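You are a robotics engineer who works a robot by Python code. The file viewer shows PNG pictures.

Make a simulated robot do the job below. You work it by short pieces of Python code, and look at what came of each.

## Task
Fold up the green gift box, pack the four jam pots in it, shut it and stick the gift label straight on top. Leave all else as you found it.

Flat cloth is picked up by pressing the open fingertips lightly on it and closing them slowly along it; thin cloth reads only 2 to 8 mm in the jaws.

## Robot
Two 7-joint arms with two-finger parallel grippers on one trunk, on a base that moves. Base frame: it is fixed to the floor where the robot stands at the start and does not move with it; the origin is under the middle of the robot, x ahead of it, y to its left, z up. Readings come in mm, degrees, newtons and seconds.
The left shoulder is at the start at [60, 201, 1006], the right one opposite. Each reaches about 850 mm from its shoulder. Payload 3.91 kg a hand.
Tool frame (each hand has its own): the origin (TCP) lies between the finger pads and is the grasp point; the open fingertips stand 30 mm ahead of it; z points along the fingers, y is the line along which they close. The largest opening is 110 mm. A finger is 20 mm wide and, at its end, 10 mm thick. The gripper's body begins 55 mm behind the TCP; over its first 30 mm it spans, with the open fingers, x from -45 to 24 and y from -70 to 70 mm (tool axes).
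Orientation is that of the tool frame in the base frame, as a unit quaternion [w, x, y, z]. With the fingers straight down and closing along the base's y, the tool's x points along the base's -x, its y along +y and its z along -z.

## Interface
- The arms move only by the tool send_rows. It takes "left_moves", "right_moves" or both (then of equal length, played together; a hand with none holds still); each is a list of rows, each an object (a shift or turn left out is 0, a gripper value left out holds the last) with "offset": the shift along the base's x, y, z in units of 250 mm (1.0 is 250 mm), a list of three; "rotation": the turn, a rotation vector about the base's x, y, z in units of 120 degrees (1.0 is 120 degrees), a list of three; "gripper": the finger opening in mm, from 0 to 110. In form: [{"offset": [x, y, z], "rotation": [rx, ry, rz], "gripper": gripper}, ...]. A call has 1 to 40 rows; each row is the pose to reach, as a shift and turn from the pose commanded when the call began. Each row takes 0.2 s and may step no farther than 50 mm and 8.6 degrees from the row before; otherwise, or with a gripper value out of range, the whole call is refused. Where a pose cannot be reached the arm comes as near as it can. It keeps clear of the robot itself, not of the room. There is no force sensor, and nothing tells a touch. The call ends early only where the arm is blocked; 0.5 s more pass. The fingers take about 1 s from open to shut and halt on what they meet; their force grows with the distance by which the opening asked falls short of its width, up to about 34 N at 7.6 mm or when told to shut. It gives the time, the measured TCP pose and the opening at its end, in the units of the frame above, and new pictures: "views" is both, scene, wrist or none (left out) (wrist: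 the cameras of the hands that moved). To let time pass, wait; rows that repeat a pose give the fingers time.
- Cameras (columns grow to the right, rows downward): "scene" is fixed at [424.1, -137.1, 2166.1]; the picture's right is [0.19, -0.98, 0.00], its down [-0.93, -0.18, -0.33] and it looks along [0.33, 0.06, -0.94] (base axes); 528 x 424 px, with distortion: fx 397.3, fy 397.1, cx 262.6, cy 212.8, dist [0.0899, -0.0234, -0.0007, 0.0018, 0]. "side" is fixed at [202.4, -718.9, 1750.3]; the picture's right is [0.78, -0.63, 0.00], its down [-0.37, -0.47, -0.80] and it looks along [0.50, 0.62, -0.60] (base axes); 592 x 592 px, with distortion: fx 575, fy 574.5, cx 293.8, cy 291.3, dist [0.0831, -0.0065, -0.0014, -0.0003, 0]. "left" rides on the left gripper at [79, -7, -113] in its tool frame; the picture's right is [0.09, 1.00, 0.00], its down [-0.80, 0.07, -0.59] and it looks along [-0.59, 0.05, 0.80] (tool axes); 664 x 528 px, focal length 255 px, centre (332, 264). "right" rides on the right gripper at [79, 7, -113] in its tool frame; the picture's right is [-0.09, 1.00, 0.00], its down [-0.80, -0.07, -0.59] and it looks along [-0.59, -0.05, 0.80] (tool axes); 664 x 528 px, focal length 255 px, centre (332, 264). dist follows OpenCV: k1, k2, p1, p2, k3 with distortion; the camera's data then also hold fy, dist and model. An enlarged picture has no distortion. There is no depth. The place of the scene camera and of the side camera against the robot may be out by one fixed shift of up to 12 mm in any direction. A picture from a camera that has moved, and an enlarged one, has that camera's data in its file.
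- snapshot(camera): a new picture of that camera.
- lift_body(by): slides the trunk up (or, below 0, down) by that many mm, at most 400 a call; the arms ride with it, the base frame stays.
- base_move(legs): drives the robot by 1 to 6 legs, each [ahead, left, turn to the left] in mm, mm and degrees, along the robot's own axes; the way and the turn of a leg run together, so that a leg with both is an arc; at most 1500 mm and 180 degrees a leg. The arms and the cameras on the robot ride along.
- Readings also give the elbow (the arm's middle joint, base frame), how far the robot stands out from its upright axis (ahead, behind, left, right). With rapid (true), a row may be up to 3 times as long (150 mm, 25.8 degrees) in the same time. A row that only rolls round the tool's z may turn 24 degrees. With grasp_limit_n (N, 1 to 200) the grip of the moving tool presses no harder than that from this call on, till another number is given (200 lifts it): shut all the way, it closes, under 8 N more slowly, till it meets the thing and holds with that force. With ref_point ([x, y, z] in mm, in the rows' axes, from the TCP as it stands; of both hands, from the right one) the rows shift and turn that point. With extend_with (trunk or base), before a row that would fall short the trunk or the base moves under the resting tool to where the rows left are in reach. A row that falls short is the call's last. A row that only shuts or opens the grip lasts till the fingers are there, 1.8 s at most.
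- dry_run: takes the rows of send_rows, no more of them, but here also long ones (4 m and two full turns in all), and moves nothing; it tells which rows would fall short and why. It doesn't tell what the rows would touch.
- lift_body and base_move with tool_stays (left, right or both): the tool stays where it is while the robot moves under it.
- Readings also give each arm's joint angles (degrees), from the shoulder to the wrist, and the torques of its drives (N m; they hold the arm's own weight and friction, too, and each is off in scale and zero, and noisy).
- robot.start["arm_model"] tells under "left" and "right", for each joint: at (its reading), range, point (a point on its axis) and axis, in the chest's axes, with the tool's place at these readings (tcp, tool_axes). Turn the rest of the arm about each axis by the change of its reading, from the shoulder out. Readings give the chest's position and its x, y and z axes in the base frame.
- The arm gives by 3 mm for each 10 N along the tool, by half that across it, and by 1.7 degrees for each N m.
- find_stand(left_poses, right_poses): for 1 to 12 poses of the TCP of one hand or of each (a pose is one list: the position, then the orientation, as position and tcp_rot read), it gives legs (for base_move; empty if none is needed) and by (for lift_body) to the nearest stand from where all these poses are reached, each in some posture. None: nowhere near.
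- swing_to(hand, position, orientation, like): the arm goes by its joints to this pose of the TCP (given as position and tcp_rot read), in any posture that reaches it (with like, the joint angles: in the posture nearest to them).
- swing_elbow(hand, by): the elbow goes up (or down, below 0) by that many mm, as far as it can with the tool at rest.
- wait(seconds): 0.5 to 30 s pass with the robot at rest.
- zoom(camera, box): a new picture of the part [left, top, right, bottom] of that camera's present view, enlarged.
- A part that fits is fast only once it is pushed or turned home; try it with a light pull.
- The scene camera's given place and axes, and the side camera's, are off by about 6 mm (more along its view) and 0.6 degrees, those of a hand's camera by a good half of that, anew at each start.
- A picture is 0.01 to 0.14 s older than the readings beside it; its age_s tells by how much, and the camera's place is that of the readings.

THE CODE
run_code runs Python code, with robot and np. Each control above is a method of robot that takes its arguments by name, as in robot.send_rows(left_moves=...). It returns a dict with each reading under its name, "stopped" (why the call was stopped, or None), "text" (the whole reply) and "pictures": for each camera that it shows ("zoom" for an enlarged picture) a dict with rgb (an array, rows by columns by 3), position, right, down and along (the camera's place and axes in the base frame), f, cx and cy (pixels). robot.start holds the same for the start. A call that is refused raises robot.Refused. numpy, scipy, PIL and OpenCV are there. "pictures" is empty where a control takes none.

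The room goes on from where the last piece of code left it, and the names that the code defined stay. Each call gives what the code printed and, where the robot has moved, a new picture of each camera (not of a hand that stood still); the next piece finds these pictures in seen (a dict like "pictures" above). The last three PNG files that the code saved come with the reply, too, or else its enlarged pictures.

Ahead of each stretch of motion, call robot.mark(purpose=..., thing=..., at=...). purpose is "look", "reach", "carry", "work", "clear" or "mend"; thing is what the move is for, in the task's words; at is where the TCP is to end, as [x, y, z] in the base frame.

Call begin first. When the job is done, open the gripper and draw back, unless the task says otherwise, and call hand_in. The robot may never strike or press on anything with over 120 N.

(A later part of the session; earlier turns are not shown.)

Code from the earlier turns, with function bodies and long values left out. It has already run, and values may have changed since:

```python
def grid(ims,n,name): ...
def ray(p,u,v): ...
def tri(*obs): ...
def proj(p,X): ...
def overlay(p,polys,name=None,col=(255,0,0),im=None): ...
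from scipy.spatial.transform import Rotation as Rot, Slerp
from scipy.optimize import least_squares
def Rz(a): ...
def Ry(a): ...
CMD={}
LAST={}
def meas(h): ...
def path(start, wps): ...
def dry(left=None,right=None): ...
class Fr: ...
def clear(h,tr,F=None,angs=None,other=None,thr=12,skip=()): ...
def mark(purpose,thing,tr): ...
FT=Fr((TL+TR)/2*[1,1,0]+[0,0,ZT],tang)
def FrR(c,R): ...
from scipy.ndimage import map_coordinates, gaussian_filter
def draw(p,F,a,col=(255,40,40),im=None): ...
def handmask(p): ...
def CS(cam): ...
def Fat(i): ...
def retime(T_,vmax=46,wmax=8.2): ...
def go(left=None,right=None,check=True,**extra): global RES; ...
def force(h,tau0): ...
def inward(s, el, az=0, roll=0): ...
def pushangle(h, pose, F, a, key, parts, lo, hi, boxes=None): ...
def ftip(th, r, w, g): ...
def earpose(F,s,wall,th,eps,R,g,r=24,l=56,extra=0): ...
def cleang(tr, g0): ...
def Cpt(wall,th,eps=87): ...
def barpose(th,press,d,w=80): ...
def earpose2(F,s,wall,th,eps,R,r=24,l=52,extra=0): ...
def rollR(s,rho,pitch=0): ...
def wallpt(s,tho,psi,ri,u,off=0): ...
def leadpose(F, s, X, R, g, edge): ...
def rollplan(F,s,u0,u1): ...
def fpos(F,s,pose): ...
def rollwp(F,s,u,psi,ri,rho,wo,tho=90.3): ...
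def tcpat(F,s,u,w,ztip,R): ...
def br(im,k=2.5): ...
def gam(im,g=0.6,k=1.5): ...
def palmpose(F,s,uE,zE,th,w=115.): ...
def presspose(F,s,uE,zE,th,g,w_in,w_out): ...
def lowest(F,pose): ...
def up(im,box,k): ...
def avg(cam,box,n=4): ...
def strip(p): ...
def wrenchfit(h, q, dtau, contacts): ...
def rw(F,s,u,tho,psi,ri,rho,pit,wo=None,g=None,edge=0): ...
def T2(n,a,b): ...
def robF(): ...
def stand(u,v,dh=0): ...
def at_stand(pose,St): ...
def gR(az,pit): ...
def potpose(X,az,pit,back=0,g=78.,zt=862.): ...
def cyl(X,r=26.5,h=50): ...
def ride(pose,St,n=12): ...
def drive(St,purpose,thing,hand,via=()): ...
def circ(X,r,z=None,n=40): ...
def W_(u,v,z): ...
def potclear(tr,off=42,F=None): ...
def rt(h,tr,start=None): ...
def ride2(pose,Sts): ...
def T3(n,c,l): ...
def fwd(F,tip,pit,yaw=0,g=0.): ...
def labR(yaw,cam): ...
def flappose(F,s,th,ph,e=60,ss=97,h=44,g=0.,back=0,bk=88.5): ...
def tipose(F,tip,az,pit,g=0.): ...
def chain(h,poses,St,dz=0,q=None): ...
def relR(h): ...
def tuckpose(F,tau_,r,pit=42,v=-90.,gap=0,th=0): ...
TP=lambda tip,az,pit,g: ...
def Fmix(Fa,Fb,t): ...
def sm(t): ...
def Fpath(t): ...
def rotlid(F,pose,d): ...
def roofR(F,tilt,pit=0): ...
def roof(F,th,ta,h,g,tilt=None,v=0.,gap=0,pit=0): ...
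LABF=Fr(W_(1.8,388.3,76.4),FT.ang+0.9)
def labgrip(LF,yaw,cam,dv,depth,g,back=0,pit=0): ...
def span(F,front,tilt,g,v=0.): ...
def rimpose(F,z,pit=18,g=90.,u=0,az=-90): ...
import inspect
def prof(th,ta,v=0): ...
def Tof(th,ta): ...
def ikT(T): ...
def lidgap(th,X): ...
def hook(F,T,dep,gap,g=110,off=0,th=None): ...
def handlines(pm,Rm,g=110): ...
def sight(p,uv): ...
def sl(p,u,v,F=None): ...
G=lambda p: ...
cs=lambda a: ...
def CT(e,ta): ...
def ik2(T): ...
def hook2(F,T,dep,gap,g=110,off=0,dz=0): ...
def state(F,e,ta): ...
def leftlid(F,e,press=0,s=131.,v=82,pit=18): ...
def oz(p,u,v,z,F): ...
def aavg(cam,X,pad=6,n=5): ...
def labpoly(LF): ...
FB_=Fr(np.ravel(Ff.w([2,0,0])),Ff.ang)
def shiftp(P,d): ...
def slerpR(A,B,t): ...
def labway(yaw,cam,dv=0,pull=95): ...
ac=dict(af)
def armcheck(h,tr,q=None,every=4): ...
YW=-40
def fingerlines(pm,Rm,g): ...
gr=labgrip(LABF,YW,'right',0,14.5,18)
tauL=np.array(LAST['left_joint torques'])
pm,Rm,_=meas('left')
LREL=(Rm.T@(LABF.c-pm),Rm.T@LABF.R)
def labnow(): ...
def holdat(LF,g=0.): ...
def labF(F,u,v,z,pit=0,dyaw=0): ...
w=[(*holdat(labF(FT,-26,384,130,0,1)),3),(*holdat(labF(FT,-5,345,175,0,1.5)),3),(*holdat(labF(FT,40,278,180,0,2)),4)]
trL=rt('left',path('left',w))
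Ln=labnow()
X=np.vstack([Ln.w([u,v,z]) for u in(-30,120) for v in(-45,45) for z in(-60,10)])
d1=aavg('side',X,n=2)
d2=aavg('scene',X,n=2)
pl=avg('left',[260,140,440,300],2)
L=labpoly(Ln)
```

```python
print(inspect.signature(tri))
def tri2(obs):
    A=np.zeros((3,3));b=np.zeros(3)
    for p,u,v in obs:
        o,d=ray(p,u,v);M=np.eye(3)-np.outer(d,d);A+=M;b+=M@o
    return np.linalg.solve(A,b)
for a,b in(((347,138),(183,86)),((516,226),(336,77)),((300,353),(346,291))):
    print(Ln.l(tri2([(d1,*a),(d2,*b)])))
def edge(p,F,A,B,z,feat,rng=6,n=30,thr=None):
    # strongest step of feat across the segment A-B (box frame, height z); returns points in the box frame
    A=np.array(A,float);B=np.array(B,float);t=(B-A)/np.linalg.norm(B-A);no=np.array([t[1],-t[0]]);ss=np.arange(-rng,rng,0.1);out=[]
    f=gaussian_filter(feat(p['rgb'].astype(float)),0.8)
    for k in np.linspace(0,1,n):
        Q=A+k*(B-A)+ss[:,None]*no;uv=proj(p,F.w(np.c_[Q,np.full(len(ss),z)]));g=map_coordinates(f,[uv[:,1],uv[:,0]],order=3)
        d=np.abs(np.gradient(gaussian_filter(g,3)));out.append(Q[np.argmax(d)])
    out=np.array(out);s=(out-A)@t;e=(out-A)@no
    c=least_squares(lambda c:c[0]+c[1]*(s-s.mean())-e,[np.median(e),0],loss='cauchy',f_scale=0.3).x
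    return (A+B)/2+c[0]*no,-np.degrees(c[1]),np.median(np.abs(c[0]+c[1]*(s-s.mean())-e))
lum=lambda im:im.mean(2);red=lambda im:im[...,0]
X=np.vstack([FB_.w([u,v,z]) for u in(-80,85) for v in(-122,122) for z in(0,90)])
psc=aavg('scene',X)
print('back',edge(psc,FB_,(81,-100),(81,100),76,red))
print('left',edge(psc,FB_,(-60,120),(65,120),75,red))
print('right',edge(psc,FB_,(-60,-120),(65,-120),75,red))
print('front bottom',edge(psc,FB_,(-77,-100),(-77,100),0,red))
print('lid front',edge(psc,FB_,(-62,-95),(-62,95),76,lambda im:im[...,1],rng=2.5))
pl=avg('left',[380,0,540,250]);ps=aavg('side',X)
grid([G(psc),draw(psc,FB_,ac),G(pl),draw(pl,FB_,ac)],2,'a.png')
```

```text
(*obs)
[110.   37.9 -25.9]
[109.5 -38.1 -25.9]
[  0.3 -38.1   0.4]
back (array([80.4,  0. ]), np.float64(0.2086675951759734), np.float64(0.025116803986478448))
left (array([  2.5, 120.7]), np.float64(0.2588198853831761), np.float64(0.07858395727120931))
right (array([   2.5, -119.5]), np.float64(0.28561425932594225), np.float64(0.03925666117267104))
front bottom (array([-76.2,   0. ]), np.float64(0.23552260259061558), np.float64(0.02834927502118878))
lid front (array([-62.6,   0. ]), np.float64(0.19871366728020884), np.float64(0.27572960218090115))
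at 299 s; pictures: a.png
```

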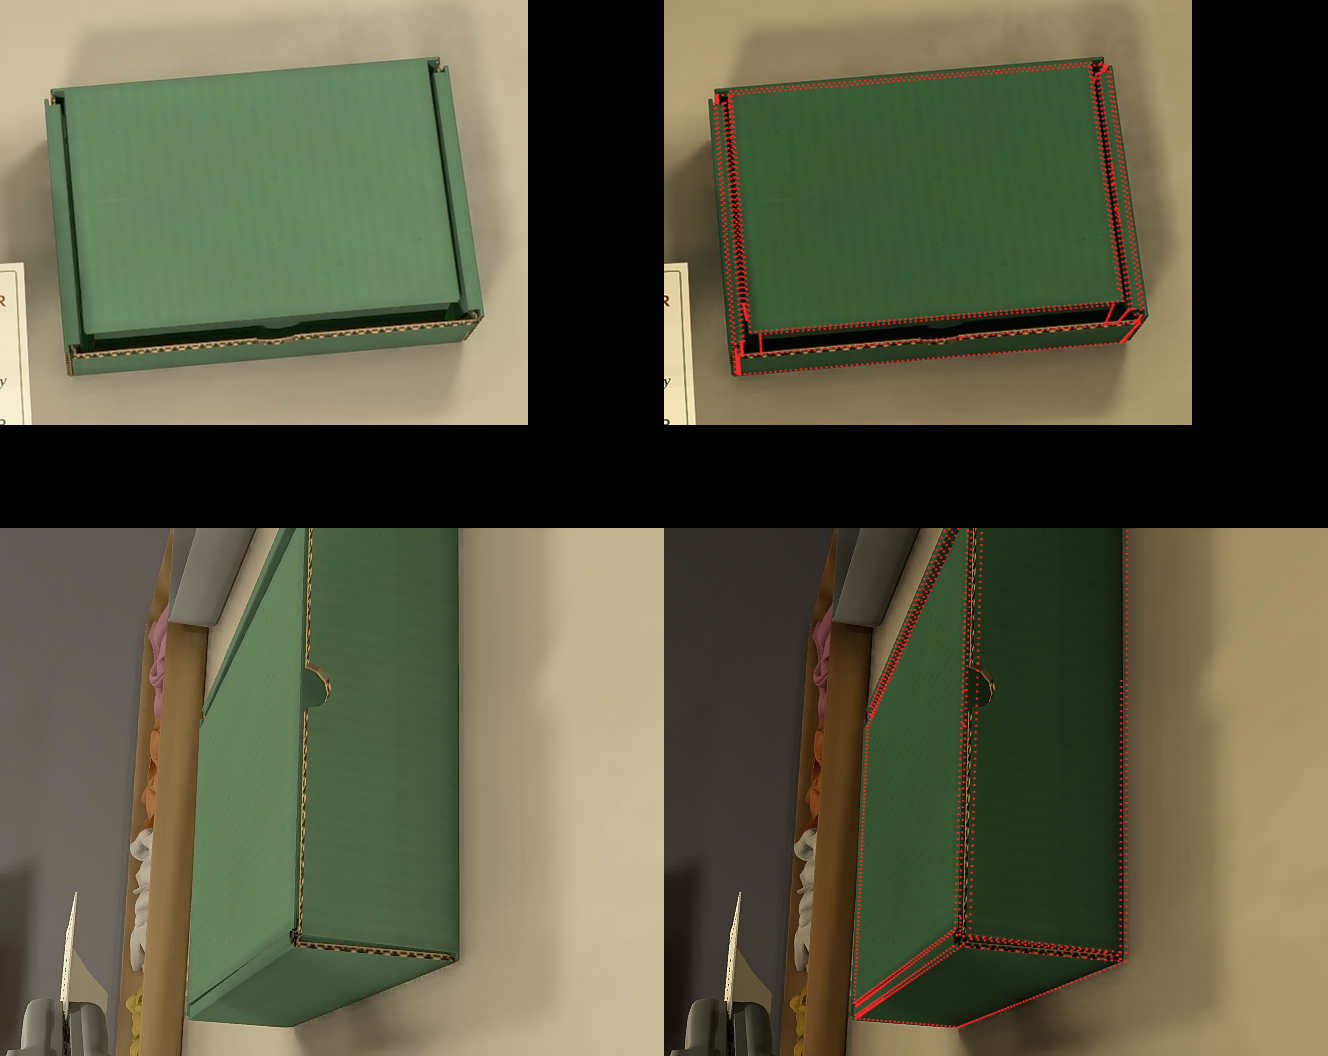

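```python
FB2=Fr(np.ravel(FB_.w([0.3,0.6,0])),FB_.ang+0.24)
VL=-18;PIT=7
hov=holdat(labF(FB2,-42,VL,124,PIT))
w=[(*holdat(labF(FB2,-75,55,160,3)),5),(*hov,5)]
trL=rt('left',path('left',w))
RH=tipose(FB2,[35,-135,140],90,0,4.)
trR=rt('right',path('right',[(*RH,8)]))
fin=holdat(labF(FB2,-48,VL,94,PIT))
out=shiftp(fin,FB2.R@[-45,20,8])
rest=path(hov,[(*fin,3),(*out,3)])
clear('left',trL+rest,FB2,ac,other=('right',trR),thr=14)
armcheck('left',trL+rest,None,2)
dry(left=trL+rest,right=trR+path(RH,[(*tipose(FB2,[45,VL,70],90,0,4.),4),(*tipose(FB2,[-31,VL,70],90,0,4.),2)]));
```

```text
left near: midA-lid 5@12, body-front 6@10, tipA-lid 7@12, midA-tuck 8@12, midA-front 8@12, rootA-front 9@12, block-front 9@12, tipA-tuck 13@13
0 [ 85  85  95 133  53 -18 -60] err 0 elbow [-324.  627.   97.] wrist [-119.  407.  179.]
2 [ 71  94  95 130  39 -31 -52] err 0 elbow [-240.  591.   54.] wrist [-83. 352. 176.]
4 [ 59  97  92 124  27 -37 -44] err 0 elbow [-180.  556.   48.] wrist [-50. 300. 172.]
6 [ 52  98  88 120  20 -38 -37] err 0 elbow [-147.  533.   53.] wrist [-31. 264. 162.]
8 [ 47  97  84 116  15 -38 -31] err 0 elbow [-124.  515.   62.] wrist [-16. 237. 150.]
10 [ 46  96  81 114  11 -37 -25] err 0 elbow [-120.  514.   68.] wrist [-13. 229. 138.]
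12 [ 47  97  77 115   5 -36 -20] err 0 elbow [-125.  517.   64.] wrist [-18. 229. 117.]
14 [ 50  93  75 122   3 -39 -16] err 0 elbow [-138.  537.   77.] wrist [-51. 241. 123.]
15 [ 52  92  74 125   2 -40 -14] err 0 elbow [-143.  545.   84.] wrist [-64. 246. 125.]
left 16 rows, max step (np.float64(35.2), np.float64(1.0))
right 14 rows, max step (np.float64(45.7), np.float64(0.1))
every row is in reach
at 299 s; pictures: scene, side
```

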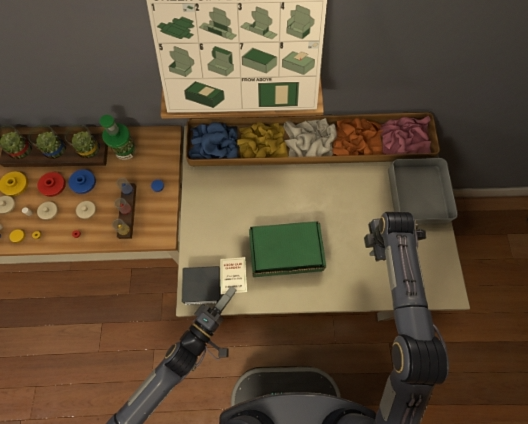

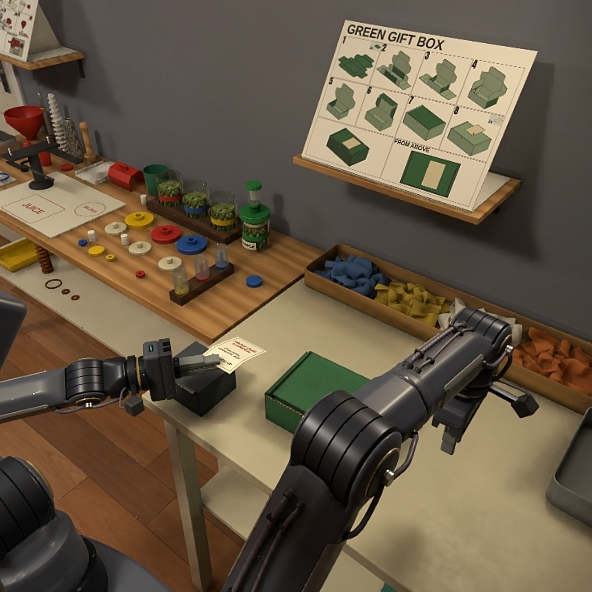

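```python
hov=holdat(labF(FB2,-44,VL,123,PIT))
w=[(*holdat(labF(FB2,-75,55,160,3)),5),(*hov,6)]
trL=rt('left',path('left',w))
mark('carry','gift label',trL)
go(left=trL,right=trR)
Ln=labnow();print('label frame',FB2.l(Ln.c),Rot.from_matrix(FB2.R.T@Ln.R).as_euler('ZYX',degrees=True),'elbow',FT.l(LAST['left_elbow']))
X=np.vstack([FB2.w([u,v,z]) for u in(-80,85) for v in(-122,122) for z in(0,125)])
psc=aavg('scene',X,n=3);ps=aavg('side',X,n=2);pl=avg('left',[270,120,470,300],2)
TG=labpoly(labF(FB2,-51,VL,75.5))
grid([overlay(psc,TG),overlay(ps,TG),G(pl),overlay(pl,TG)],2,'a.png')
```

```text
t 302.0 rows 11
left p [ 734.1 -163.5  948. ] dp [ 0.5 -0.7  2. ] dR [ 0.3 -0.1  0.3] g 0.1 q [ 46 102  86 115  16 -41 -36] tau [-6.73, -6.99, 5.12, 1.85, -0.3, 0.48, 0.05]
right p [ 853.2 -269.9  990.6] dp [-1.1 -0.5 -2.4] dR [-0.1 -0.1  0.1] g 3.2 q [-18  65 -23  26   1  94 -86] tau [-6.83, -18.66, -0.16, -6.75, -0.09, 0.0, 0.01]
label frame [-43.6 -18.8 124.9] [0.3 6.8 0.2] elbow [-125.8  499.9   36. ]
at 302 s; pictures: scene, right, left, side, a.png
```

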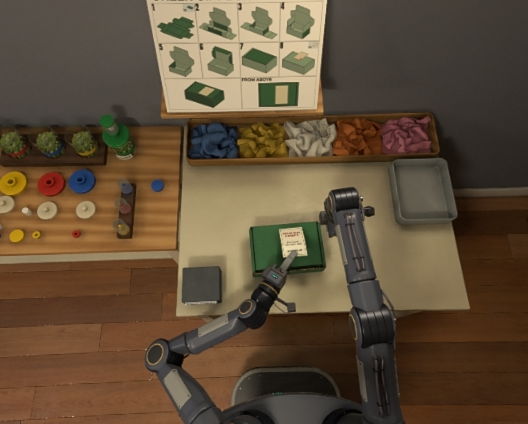

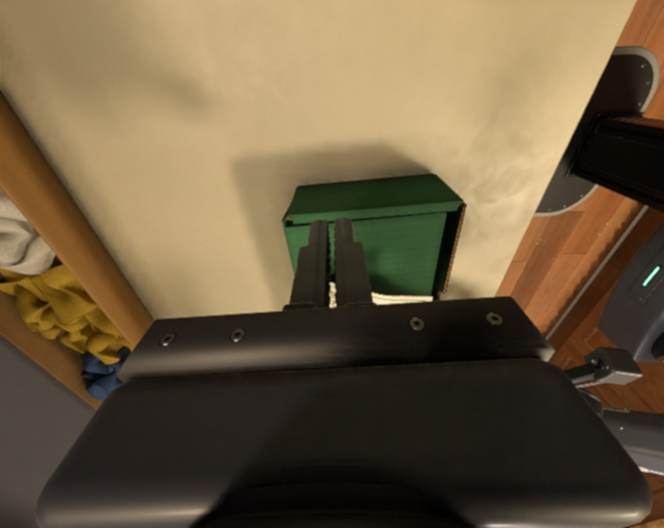

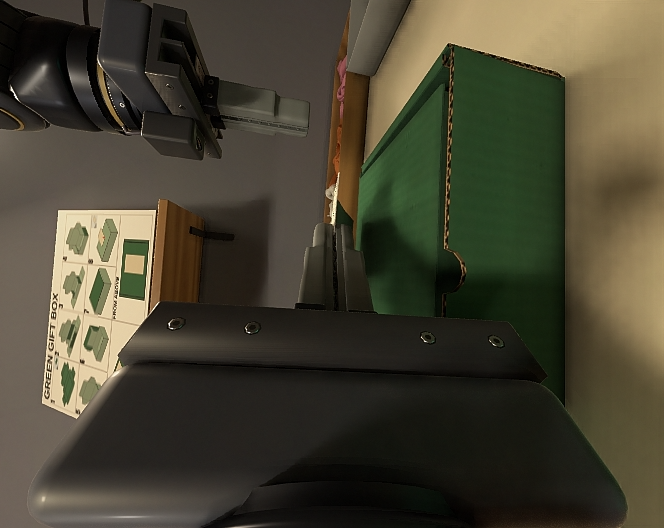

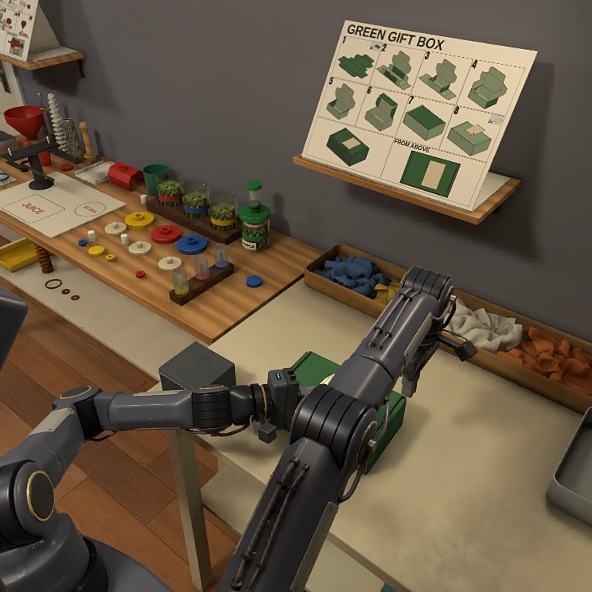

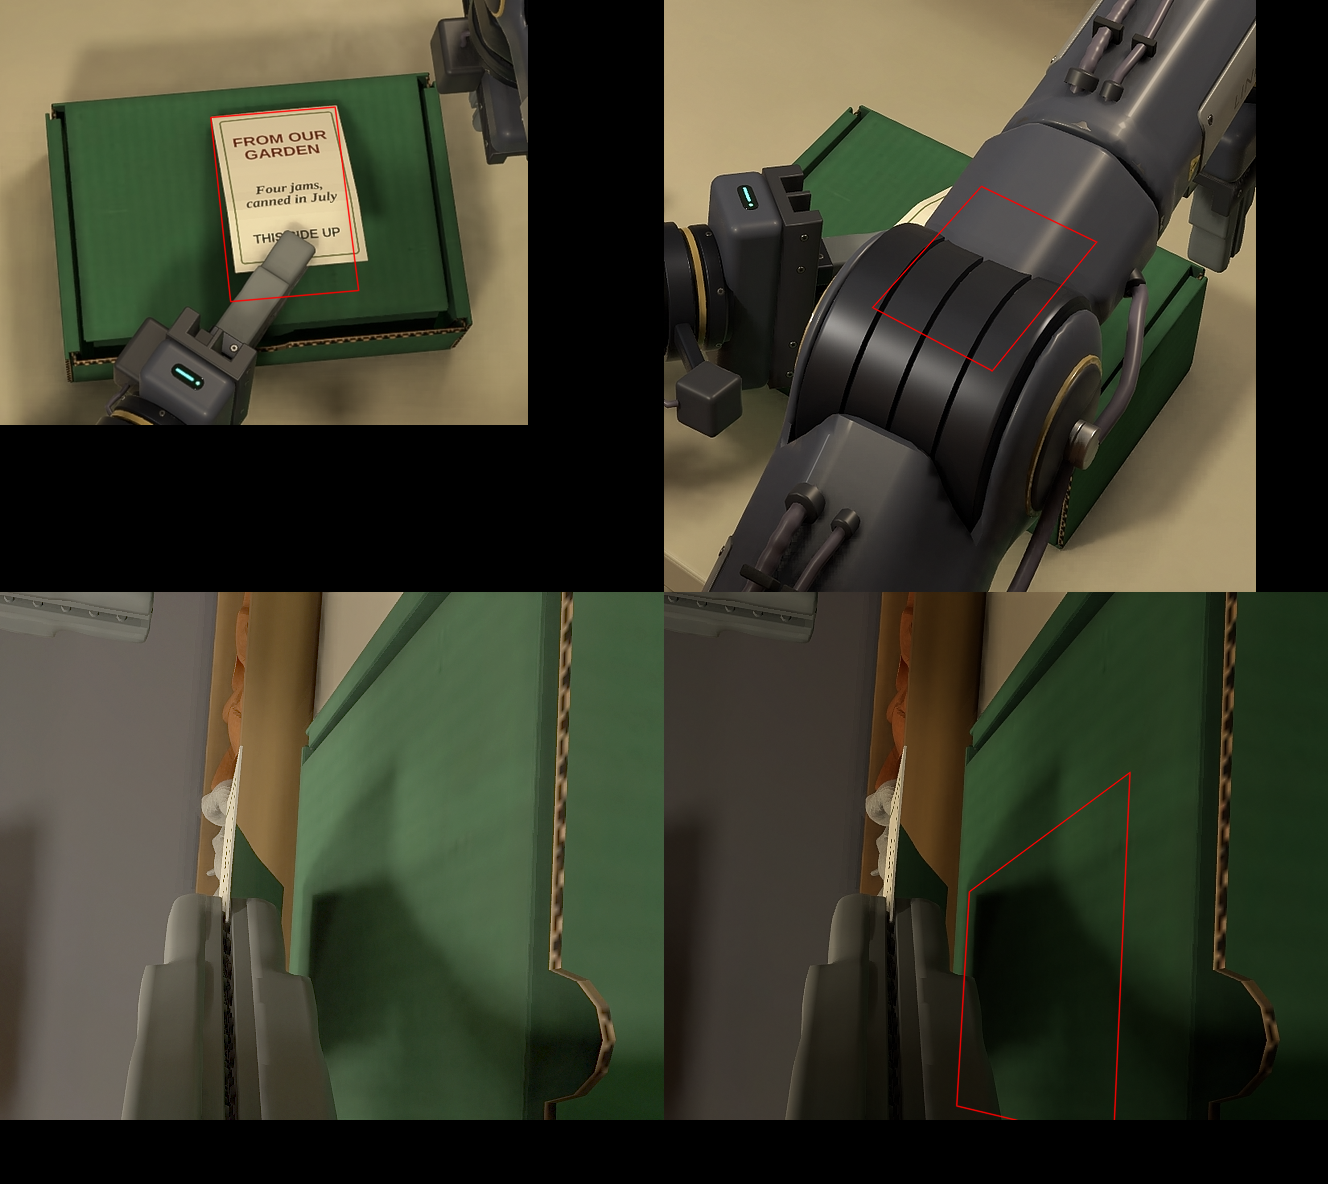

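```python
psc=aavg('scene',X,n=5)
print('box back',edge(psc,FB2,(80,-100),(80,90),76,red))
print('label far',edge(psc,FB2,(62,VL-33),(62,VL+33),87,red))
print('label front',edge(psc,FB2,(-43.6,VL-36),(-43.6,VL-15),124.9,red,rng=4))
for v in(38,-38):
    print('side',[edge(psc,FB2,(u0,VL+v),(u1,VL+v),z,red,rng=4)[:2] for u0,u1,z in((-40,-10,122.5),(32,58,96))])
print(Tof, FB2.l(tri2([(psc,336,105),(pl,283,295)])))
```

```text
box back (array([80., -5.]), np.float64(-1.6282122157635826e-12), np.float64(0.09999999999758102))
label far (array([ 60.4, -18. ]), np.float64(0.4426891635844465), np.float64(0.0741581693615162))
label front (array([-45.1, -43.5]), np.float64(-0.0), np.float64(0.0))
side [(array([-25. ,  19.4]), np.float64(1.1412218182946599)), (array([45. , 20.4]), np.float64(3.5277085759874915))]
side [(array([-25. , -56.7]), np.float64(1.5606713880839451)), (array([ 45. , -55.6]), np.float64(5.985610706586718))]
<function Tof at 0x7f50afddea20> [ 61.2 -56.   84.1]
at 302 s; pictures: 822_zoom.png, 823_zoom.png, 824_zoom.png
```

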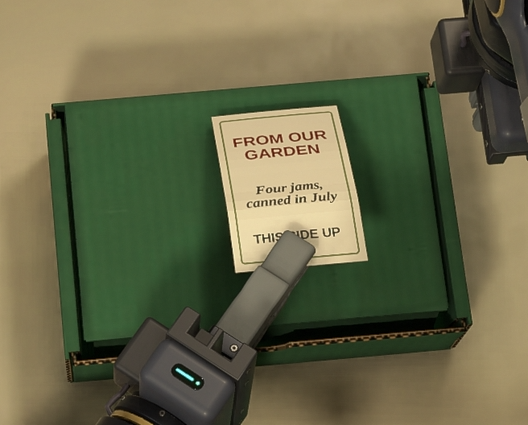

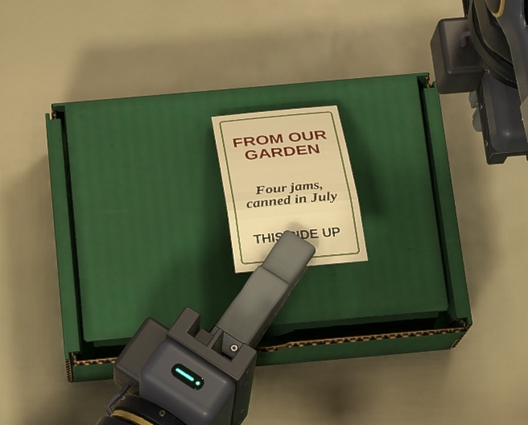

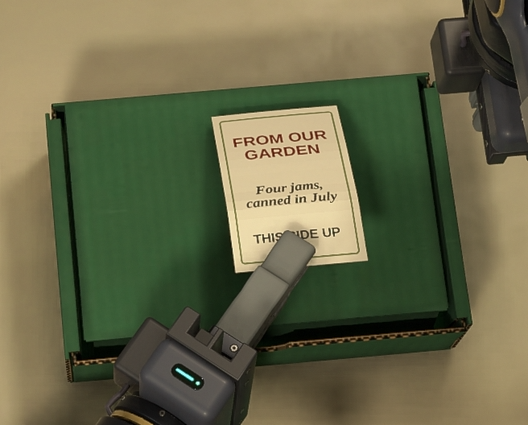

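```python
def presser(u,z,v=VL,tilt=8,g=4.):
    R=roofR(FB2,tilt);return (np.ravel(FB2.w([u,v,z]))-30*R[:,2],R,g)
fin=holdat(labF(FB2,-49,VL+0.5,93.5,PIT,-0.3))
trL=rt('left',path('left',[(*holdat(labF(FB2,-44,VL+0.5,114,PIT,-0.3)),2),(*fin,4)]))
trR=rt('right',path('right',[(*presser(42,128,VL-40,6),4),(*presser(45,104),3)]))
clear('right',trR,FB2,ac,other=('left',trL),thr=40)
mark('carry','gift label: lay it on the lid',trL)
go(left=trL,right=trR)
Ln=labnow();print('label frame',FB2.l(Ln.c),Rot.from_matrix(FB2.R.T@Ln.R).as_euler('ZYX',degrees=True),'elbow',FT.l(LAST['left_elbow']))
psc=aavg('scene',X,n=2);pr=avg('right',[250,150,510,330],2);pl=avg('left',[270,120,470,300],2)
TG=labpoly(labF(FB2,-51,VL,75.5))
grid([overlay(psc,TG),overlay(pr,TG),G(pl),overlay(pl,TG)],2,'a.png')
```

```text
right near: tipA-lid 28@6, tipB-lid 30@6, tipB-back 37@6
t 303.8 rows 7
left p [ 727.7 -164.5  917.1] dp [-1.  -0.9  0.6] dR [0.1 0.1 0.1] g 0.1 q [ 48 103  82 115  11 -38 -33] tau [-6.81, -6.59, 5.18, 1.91, -0.26, 0.45, 0.06]
right p [ 825.5 -155.8  956.1] dp [-2.3 -0.5 -0.6] dR [ 0.1  0.4 -0.1] g 3.2 q [-29  67 -23  35   0  79 -75] tau [-5.96, -18.39, 0.07, -6.95, -0.12, -0.03, 0.02]
label frame [-50.2 -18.1  94. ] [-0.2  7.1  0.1] elbow [-136.5  502.6   27.4]
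at 304 s; pictures: scene, right, left, side, a.png
```

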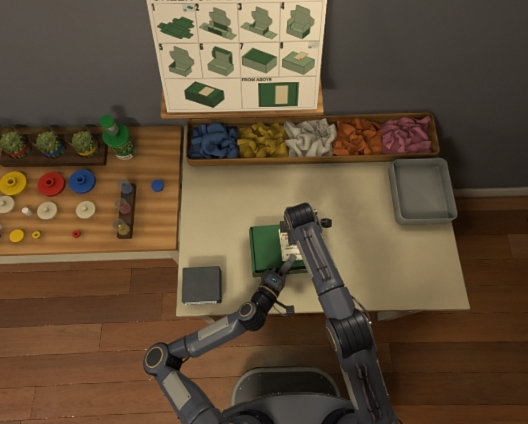

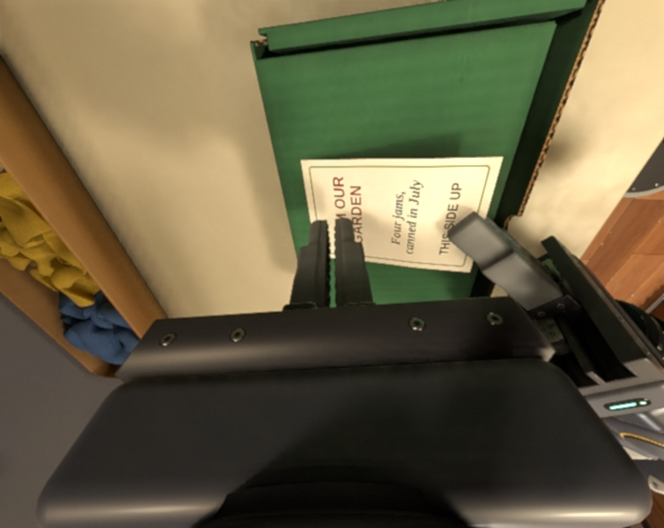

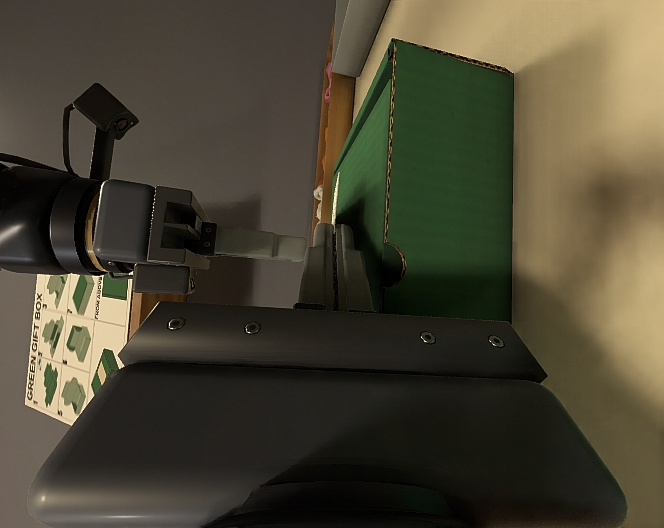

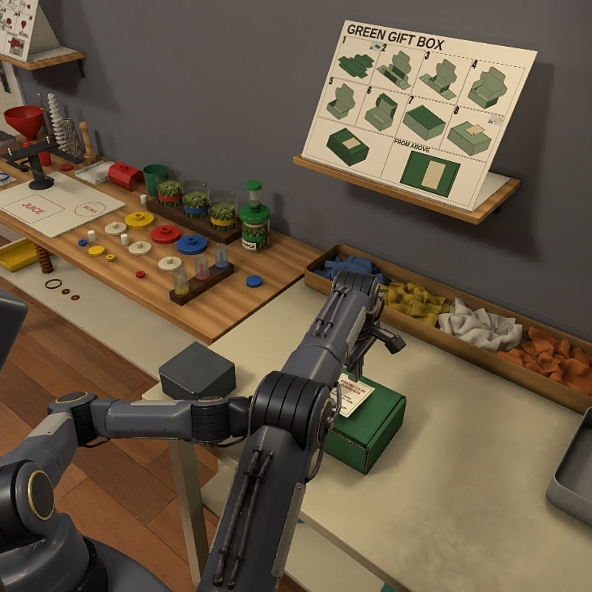

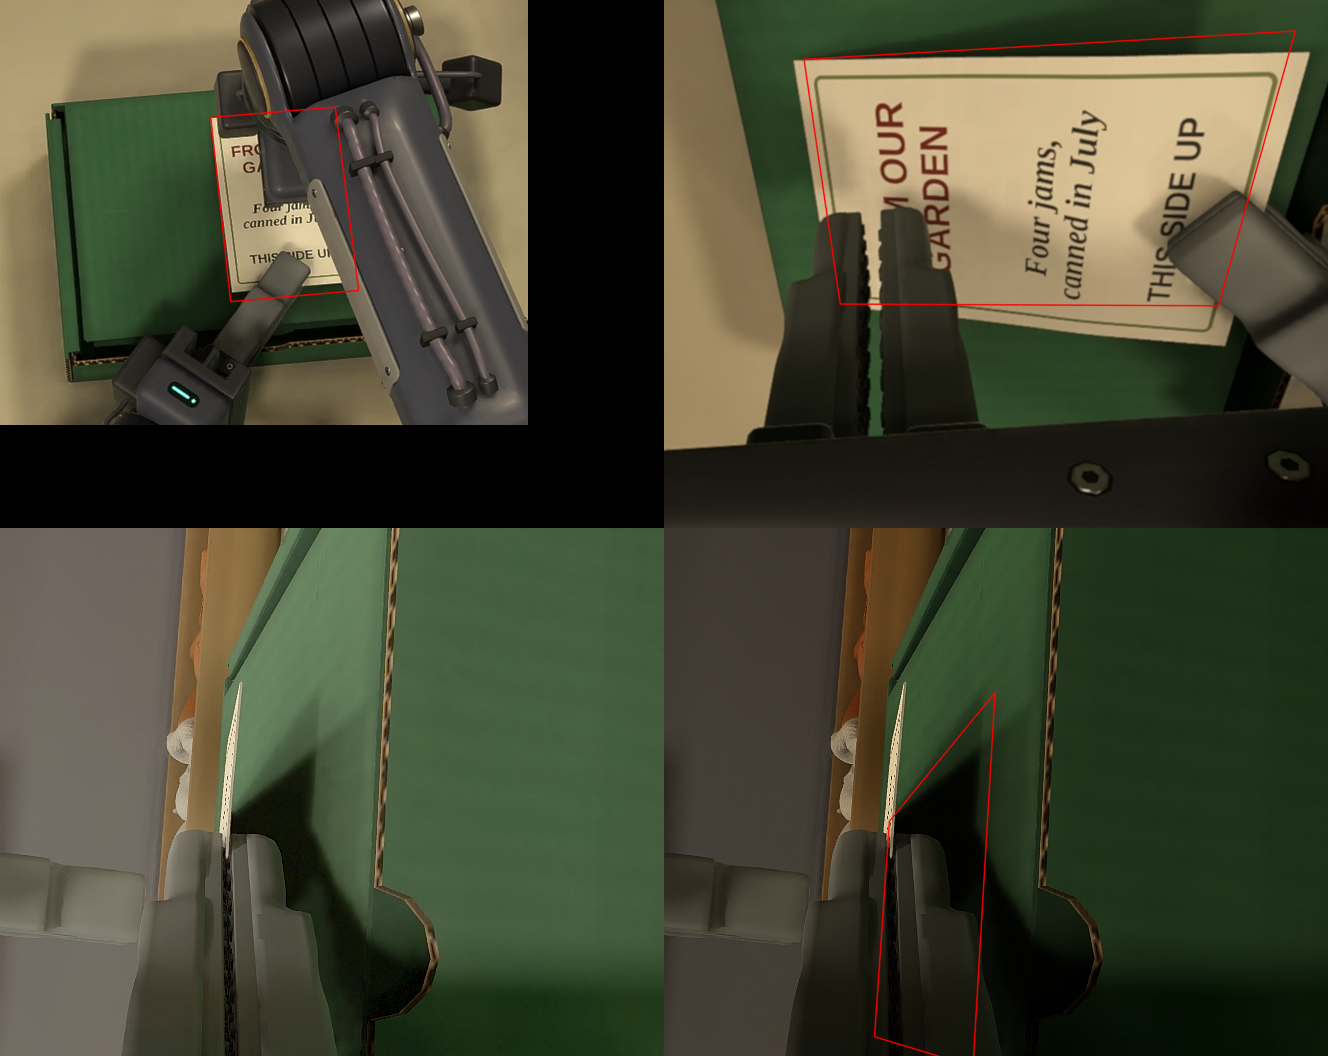

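```python
tauR=np.array(LAST['right_joint torques'])
trR=rt('right',path('right',[(*presser(47,80),3),(*presser(47,69),3)]))
mark('work','gift label: press its far end on the lid',trR)
go(right=trR)
pm,Rm,_=meas('right');print(FB2.l(pm+30*Rm[:,2]),FB2.R.T@force('right',tauR))
psc=aavg('scene',X,n=2);pr=avg('right',[250,130,560,340],2);pl=avg('left',[270,120,470,300],2);ps=aavg('side',X,n=2)
grid([overlay(psc,TG),overlay(pr,TG),G(pl),overlay(ps,TG)],2,'a.png')
```

```text
t 305.2 rows 6
right p [ 828.1 -155.7  927.7] dp [-1.6 -1.   6. ] dR [ 0.2  0.3 -0.1] g 3.2 q [-28  69 -22  38   0  74 -75] tau [-4.64, -11.84, 0.44, -3.99, 0.17, -0.3, 0.09]
[ 45.  -18.4  75. ] [-2.4 -1.8 11.1]
at 305 s; pictures: scene, right, side, a.png
```

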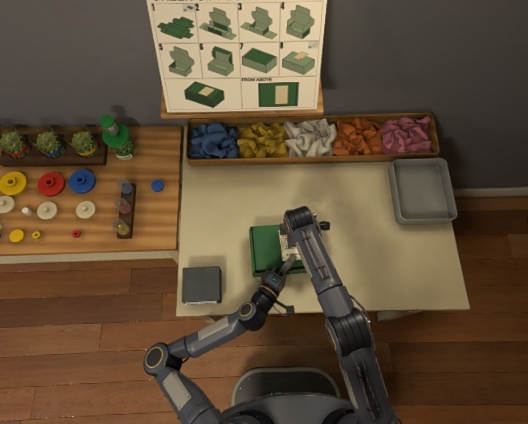

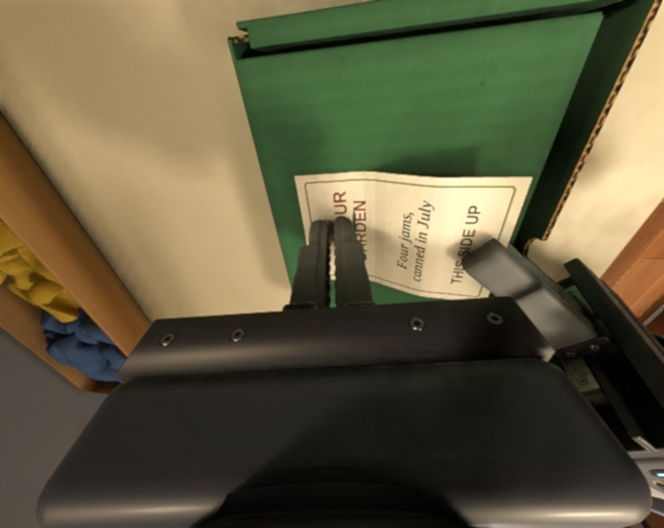

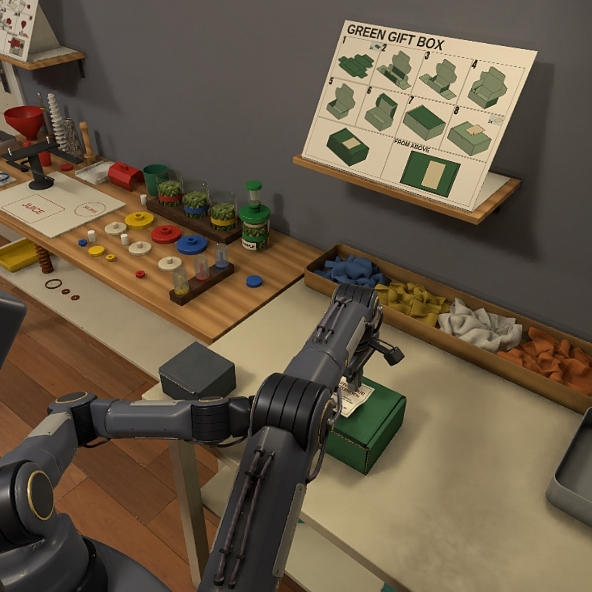

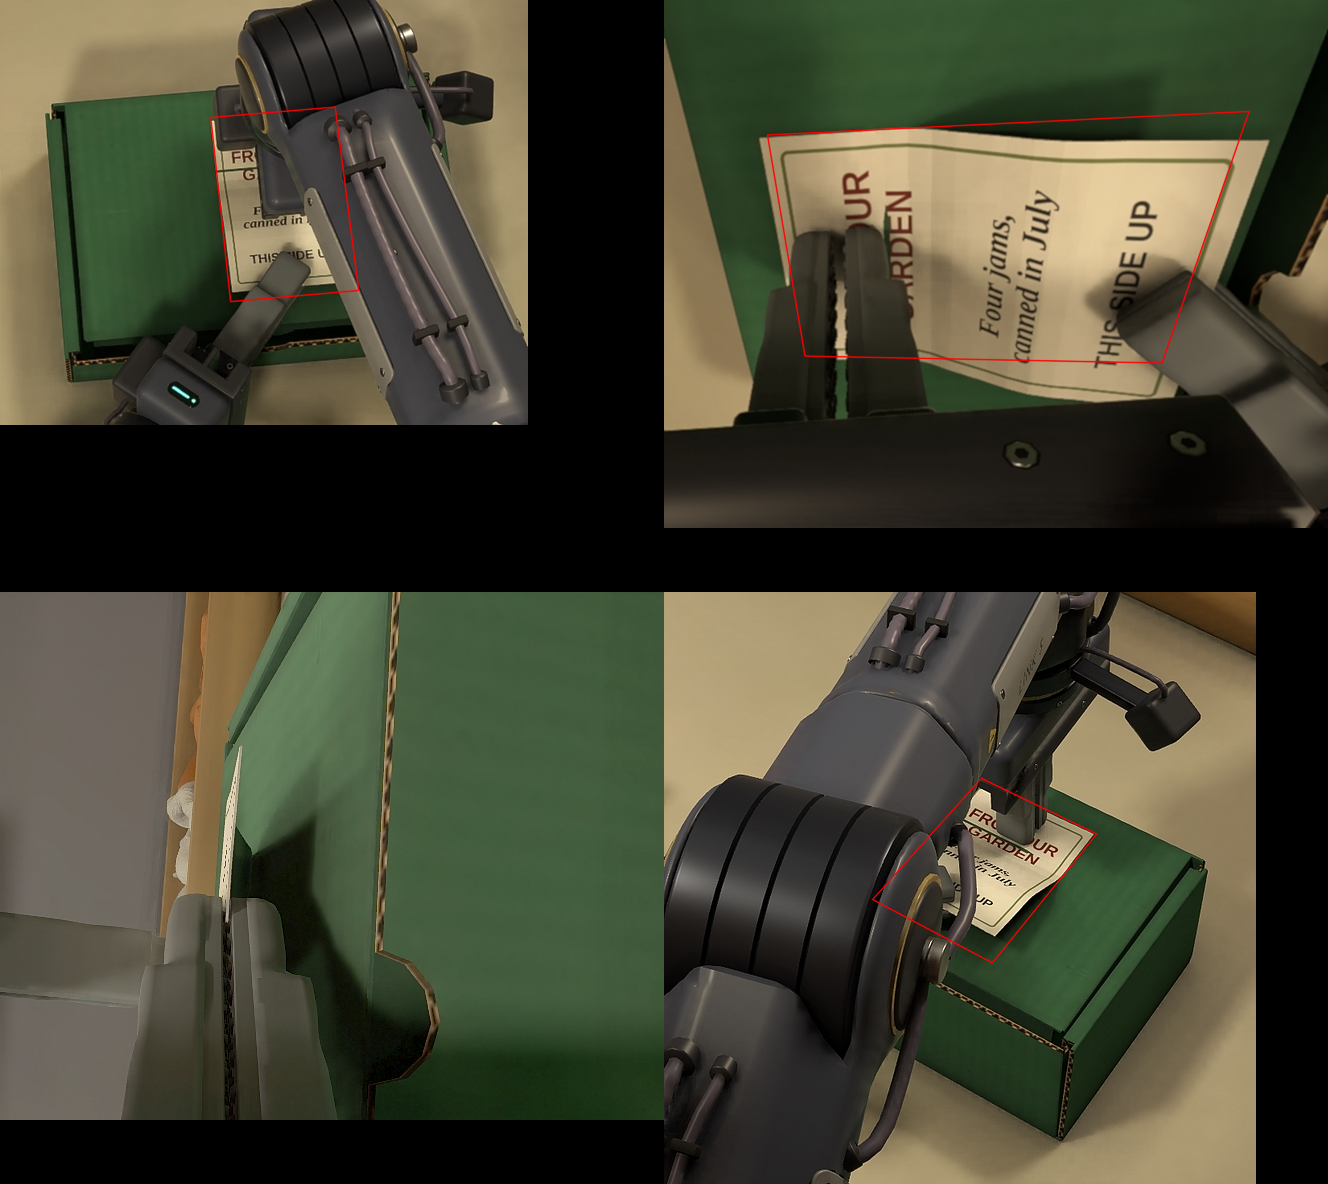

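```python
P=CMD['left']
a1=(P[0]+[0,0,2],P[1],9.);a2=(P[0]+[0,0,4],P[1],9.)
trL=[a1,a2,a2]+path(a2,[(P[0]+FB2.R@[-48,16,6],P[1],12.,4)])
clear('left',trL,FB2,ac,thr=10)
mark('clear','gift label',trL)
go(left=trL)
psc=aavg('scene',X,n=2);pr=avg('right',[250,130,560,340],2);pl=avg('left',[270,120,470,300],2);ps=aavg('side',X,n=2)
grid([overlay(psc,TG),overlay(pr,TG),G(pl),ps['rgb']],2,'a.png')
```

```text
left near: midA-lid 2@0, midA-front 4@4, midA-tuck 5@0, tipA-lid 5@0, tipA-front 6@6, tipA-tuck 8@5, rootA-front 8@0, body-front 9@0
t 307.2 rows 7
left p [ 677.4 -162.1  925. ] dp [-0.8 -0.7  2.5] dR [0.  0.1 0.1] g 11.7 q [ 54 104  81 126  10 -43 -32] tau [-6.35, -6.17, 4.64, 1.67, -0.32, 0.51, 0.05]
at 307 s; pictures: scene, left, side, a.png
```

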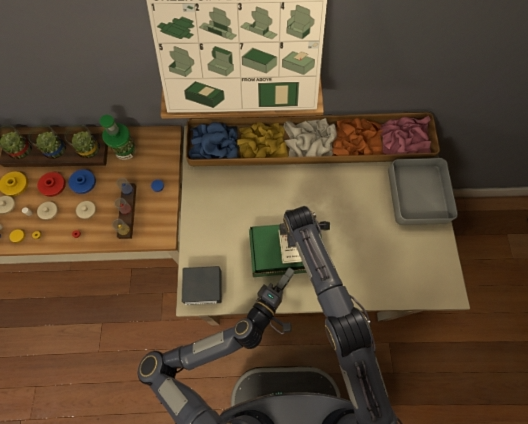

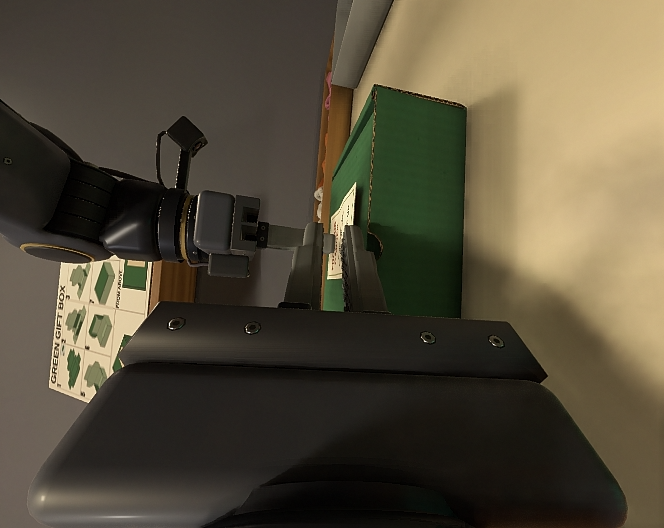

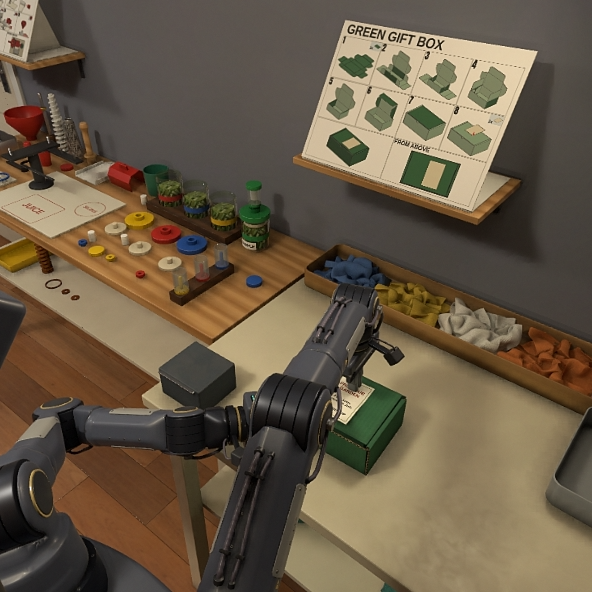

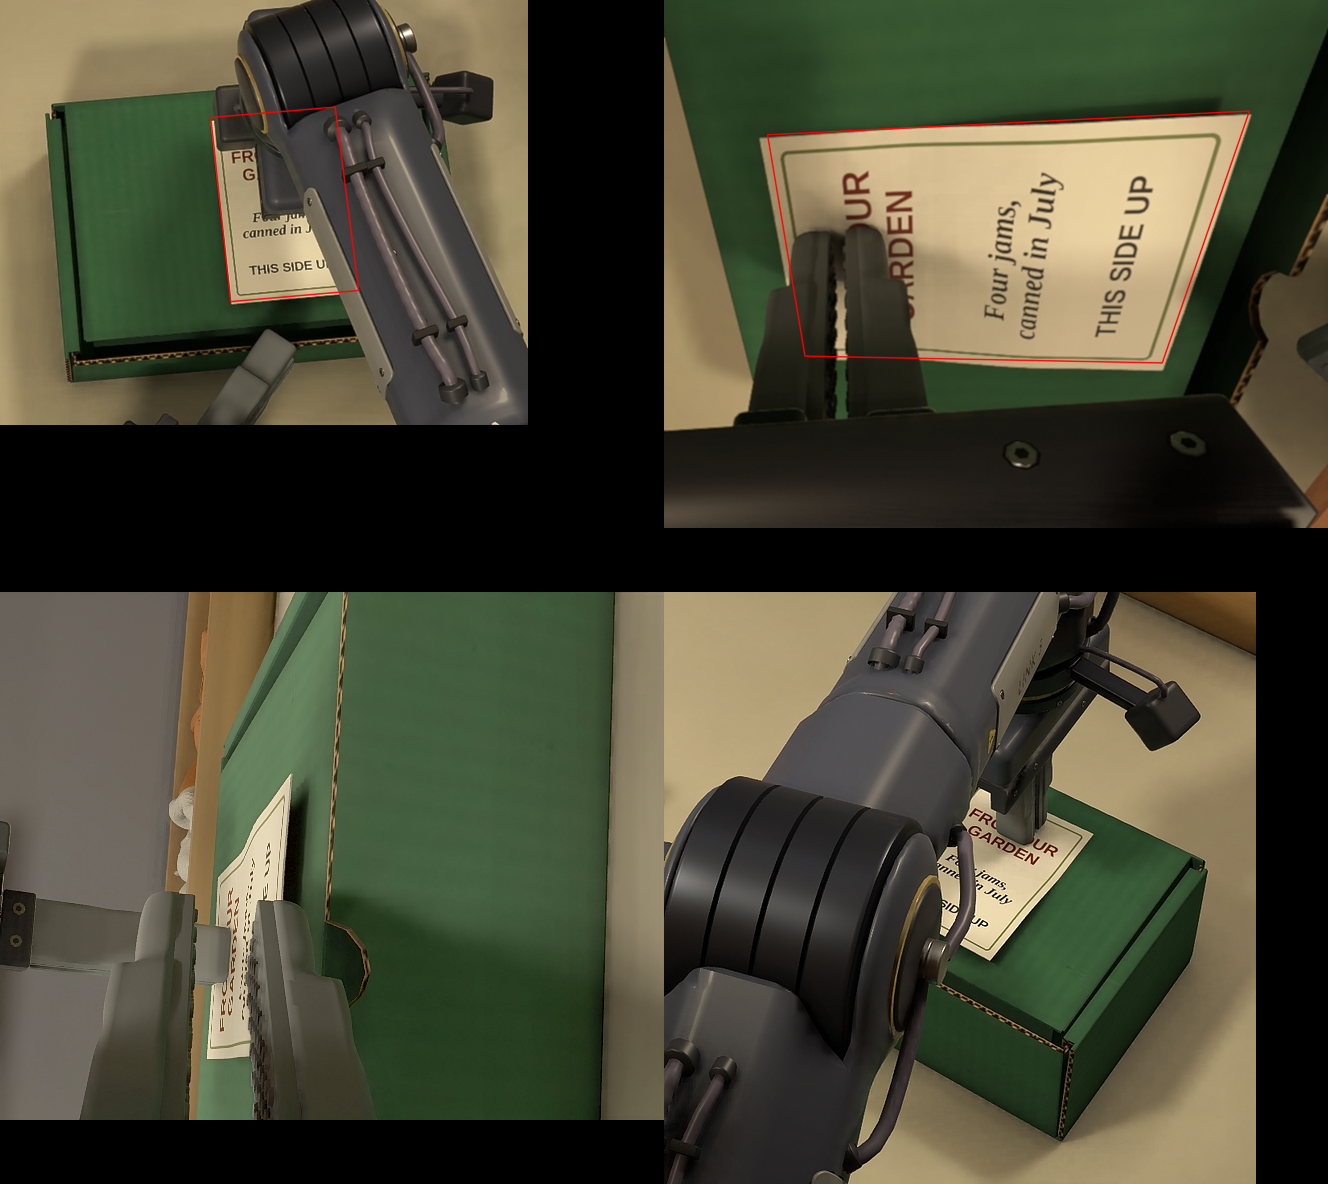

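```python
P=CMD['left']
trL=rt('left',path('left',[(P[0]+FB2.R@[-45,75,40],P[1],60.,6)]))
trR=rt('right',path('right',[(*presser(47,80),1),(*presser(36,92),1),(*presser(14,92),1),(*presser(7,81),2),(*presser(7,67),3)]))
clear('right',trR,FB2,ac,other=('left',trL),thr=40)
mark('work','gift label: press its middle on the lid',trR)
go(left=trL,right=trR)
pm,Rm,_=meas('right');print(FB2.l(pm+30*Rm[:,2]),FB2.R.T@force('right',tauR))
psc=aavg('scene',X,n=2);pr=avg('right',[190,130,500,340],2);pl=avg('left',[270,60,470,240],2);ps=aavg('side',X,n=2)
grid([overlay(psc,TG),overlay(pr,TG),G(pl),ps['rgb']],2,'a.png')
```

```text
right near: tipB-lid -5@7, tipA-lid -4@7, midA-lid 13@7, midB-lid 16@7, tipB-back 20@0, tipA-back 33@0, midB-back 34@0
t 309.7 rows 8
left p [614.7 -99.9 962.2] dp [ 0.4  1.7 -0.3] dR [-0.3  0.3  0.2] g 60.4 q [ 68  91  86 137  23 -38 -32] tau [-4.63, -6.38, 4.29, 0.53, -0.23, 0.5, 0.05]
right p [ 787.4 -167.2  925.3] dp [-3.8 -1.5  5.6] dR [ 0.2  0.  -0. ] g 3.1 q [-34  61 -25  55   1  66 -75] tau [-3.4, -9.72, 0.15, -2.72, 0.11, -0.11, 0.05]
[  2.9 -18.3  72.6] [-2.9 -1.1 16. ]
at 310 s; pictures: scene, right, left, side, a.png
```

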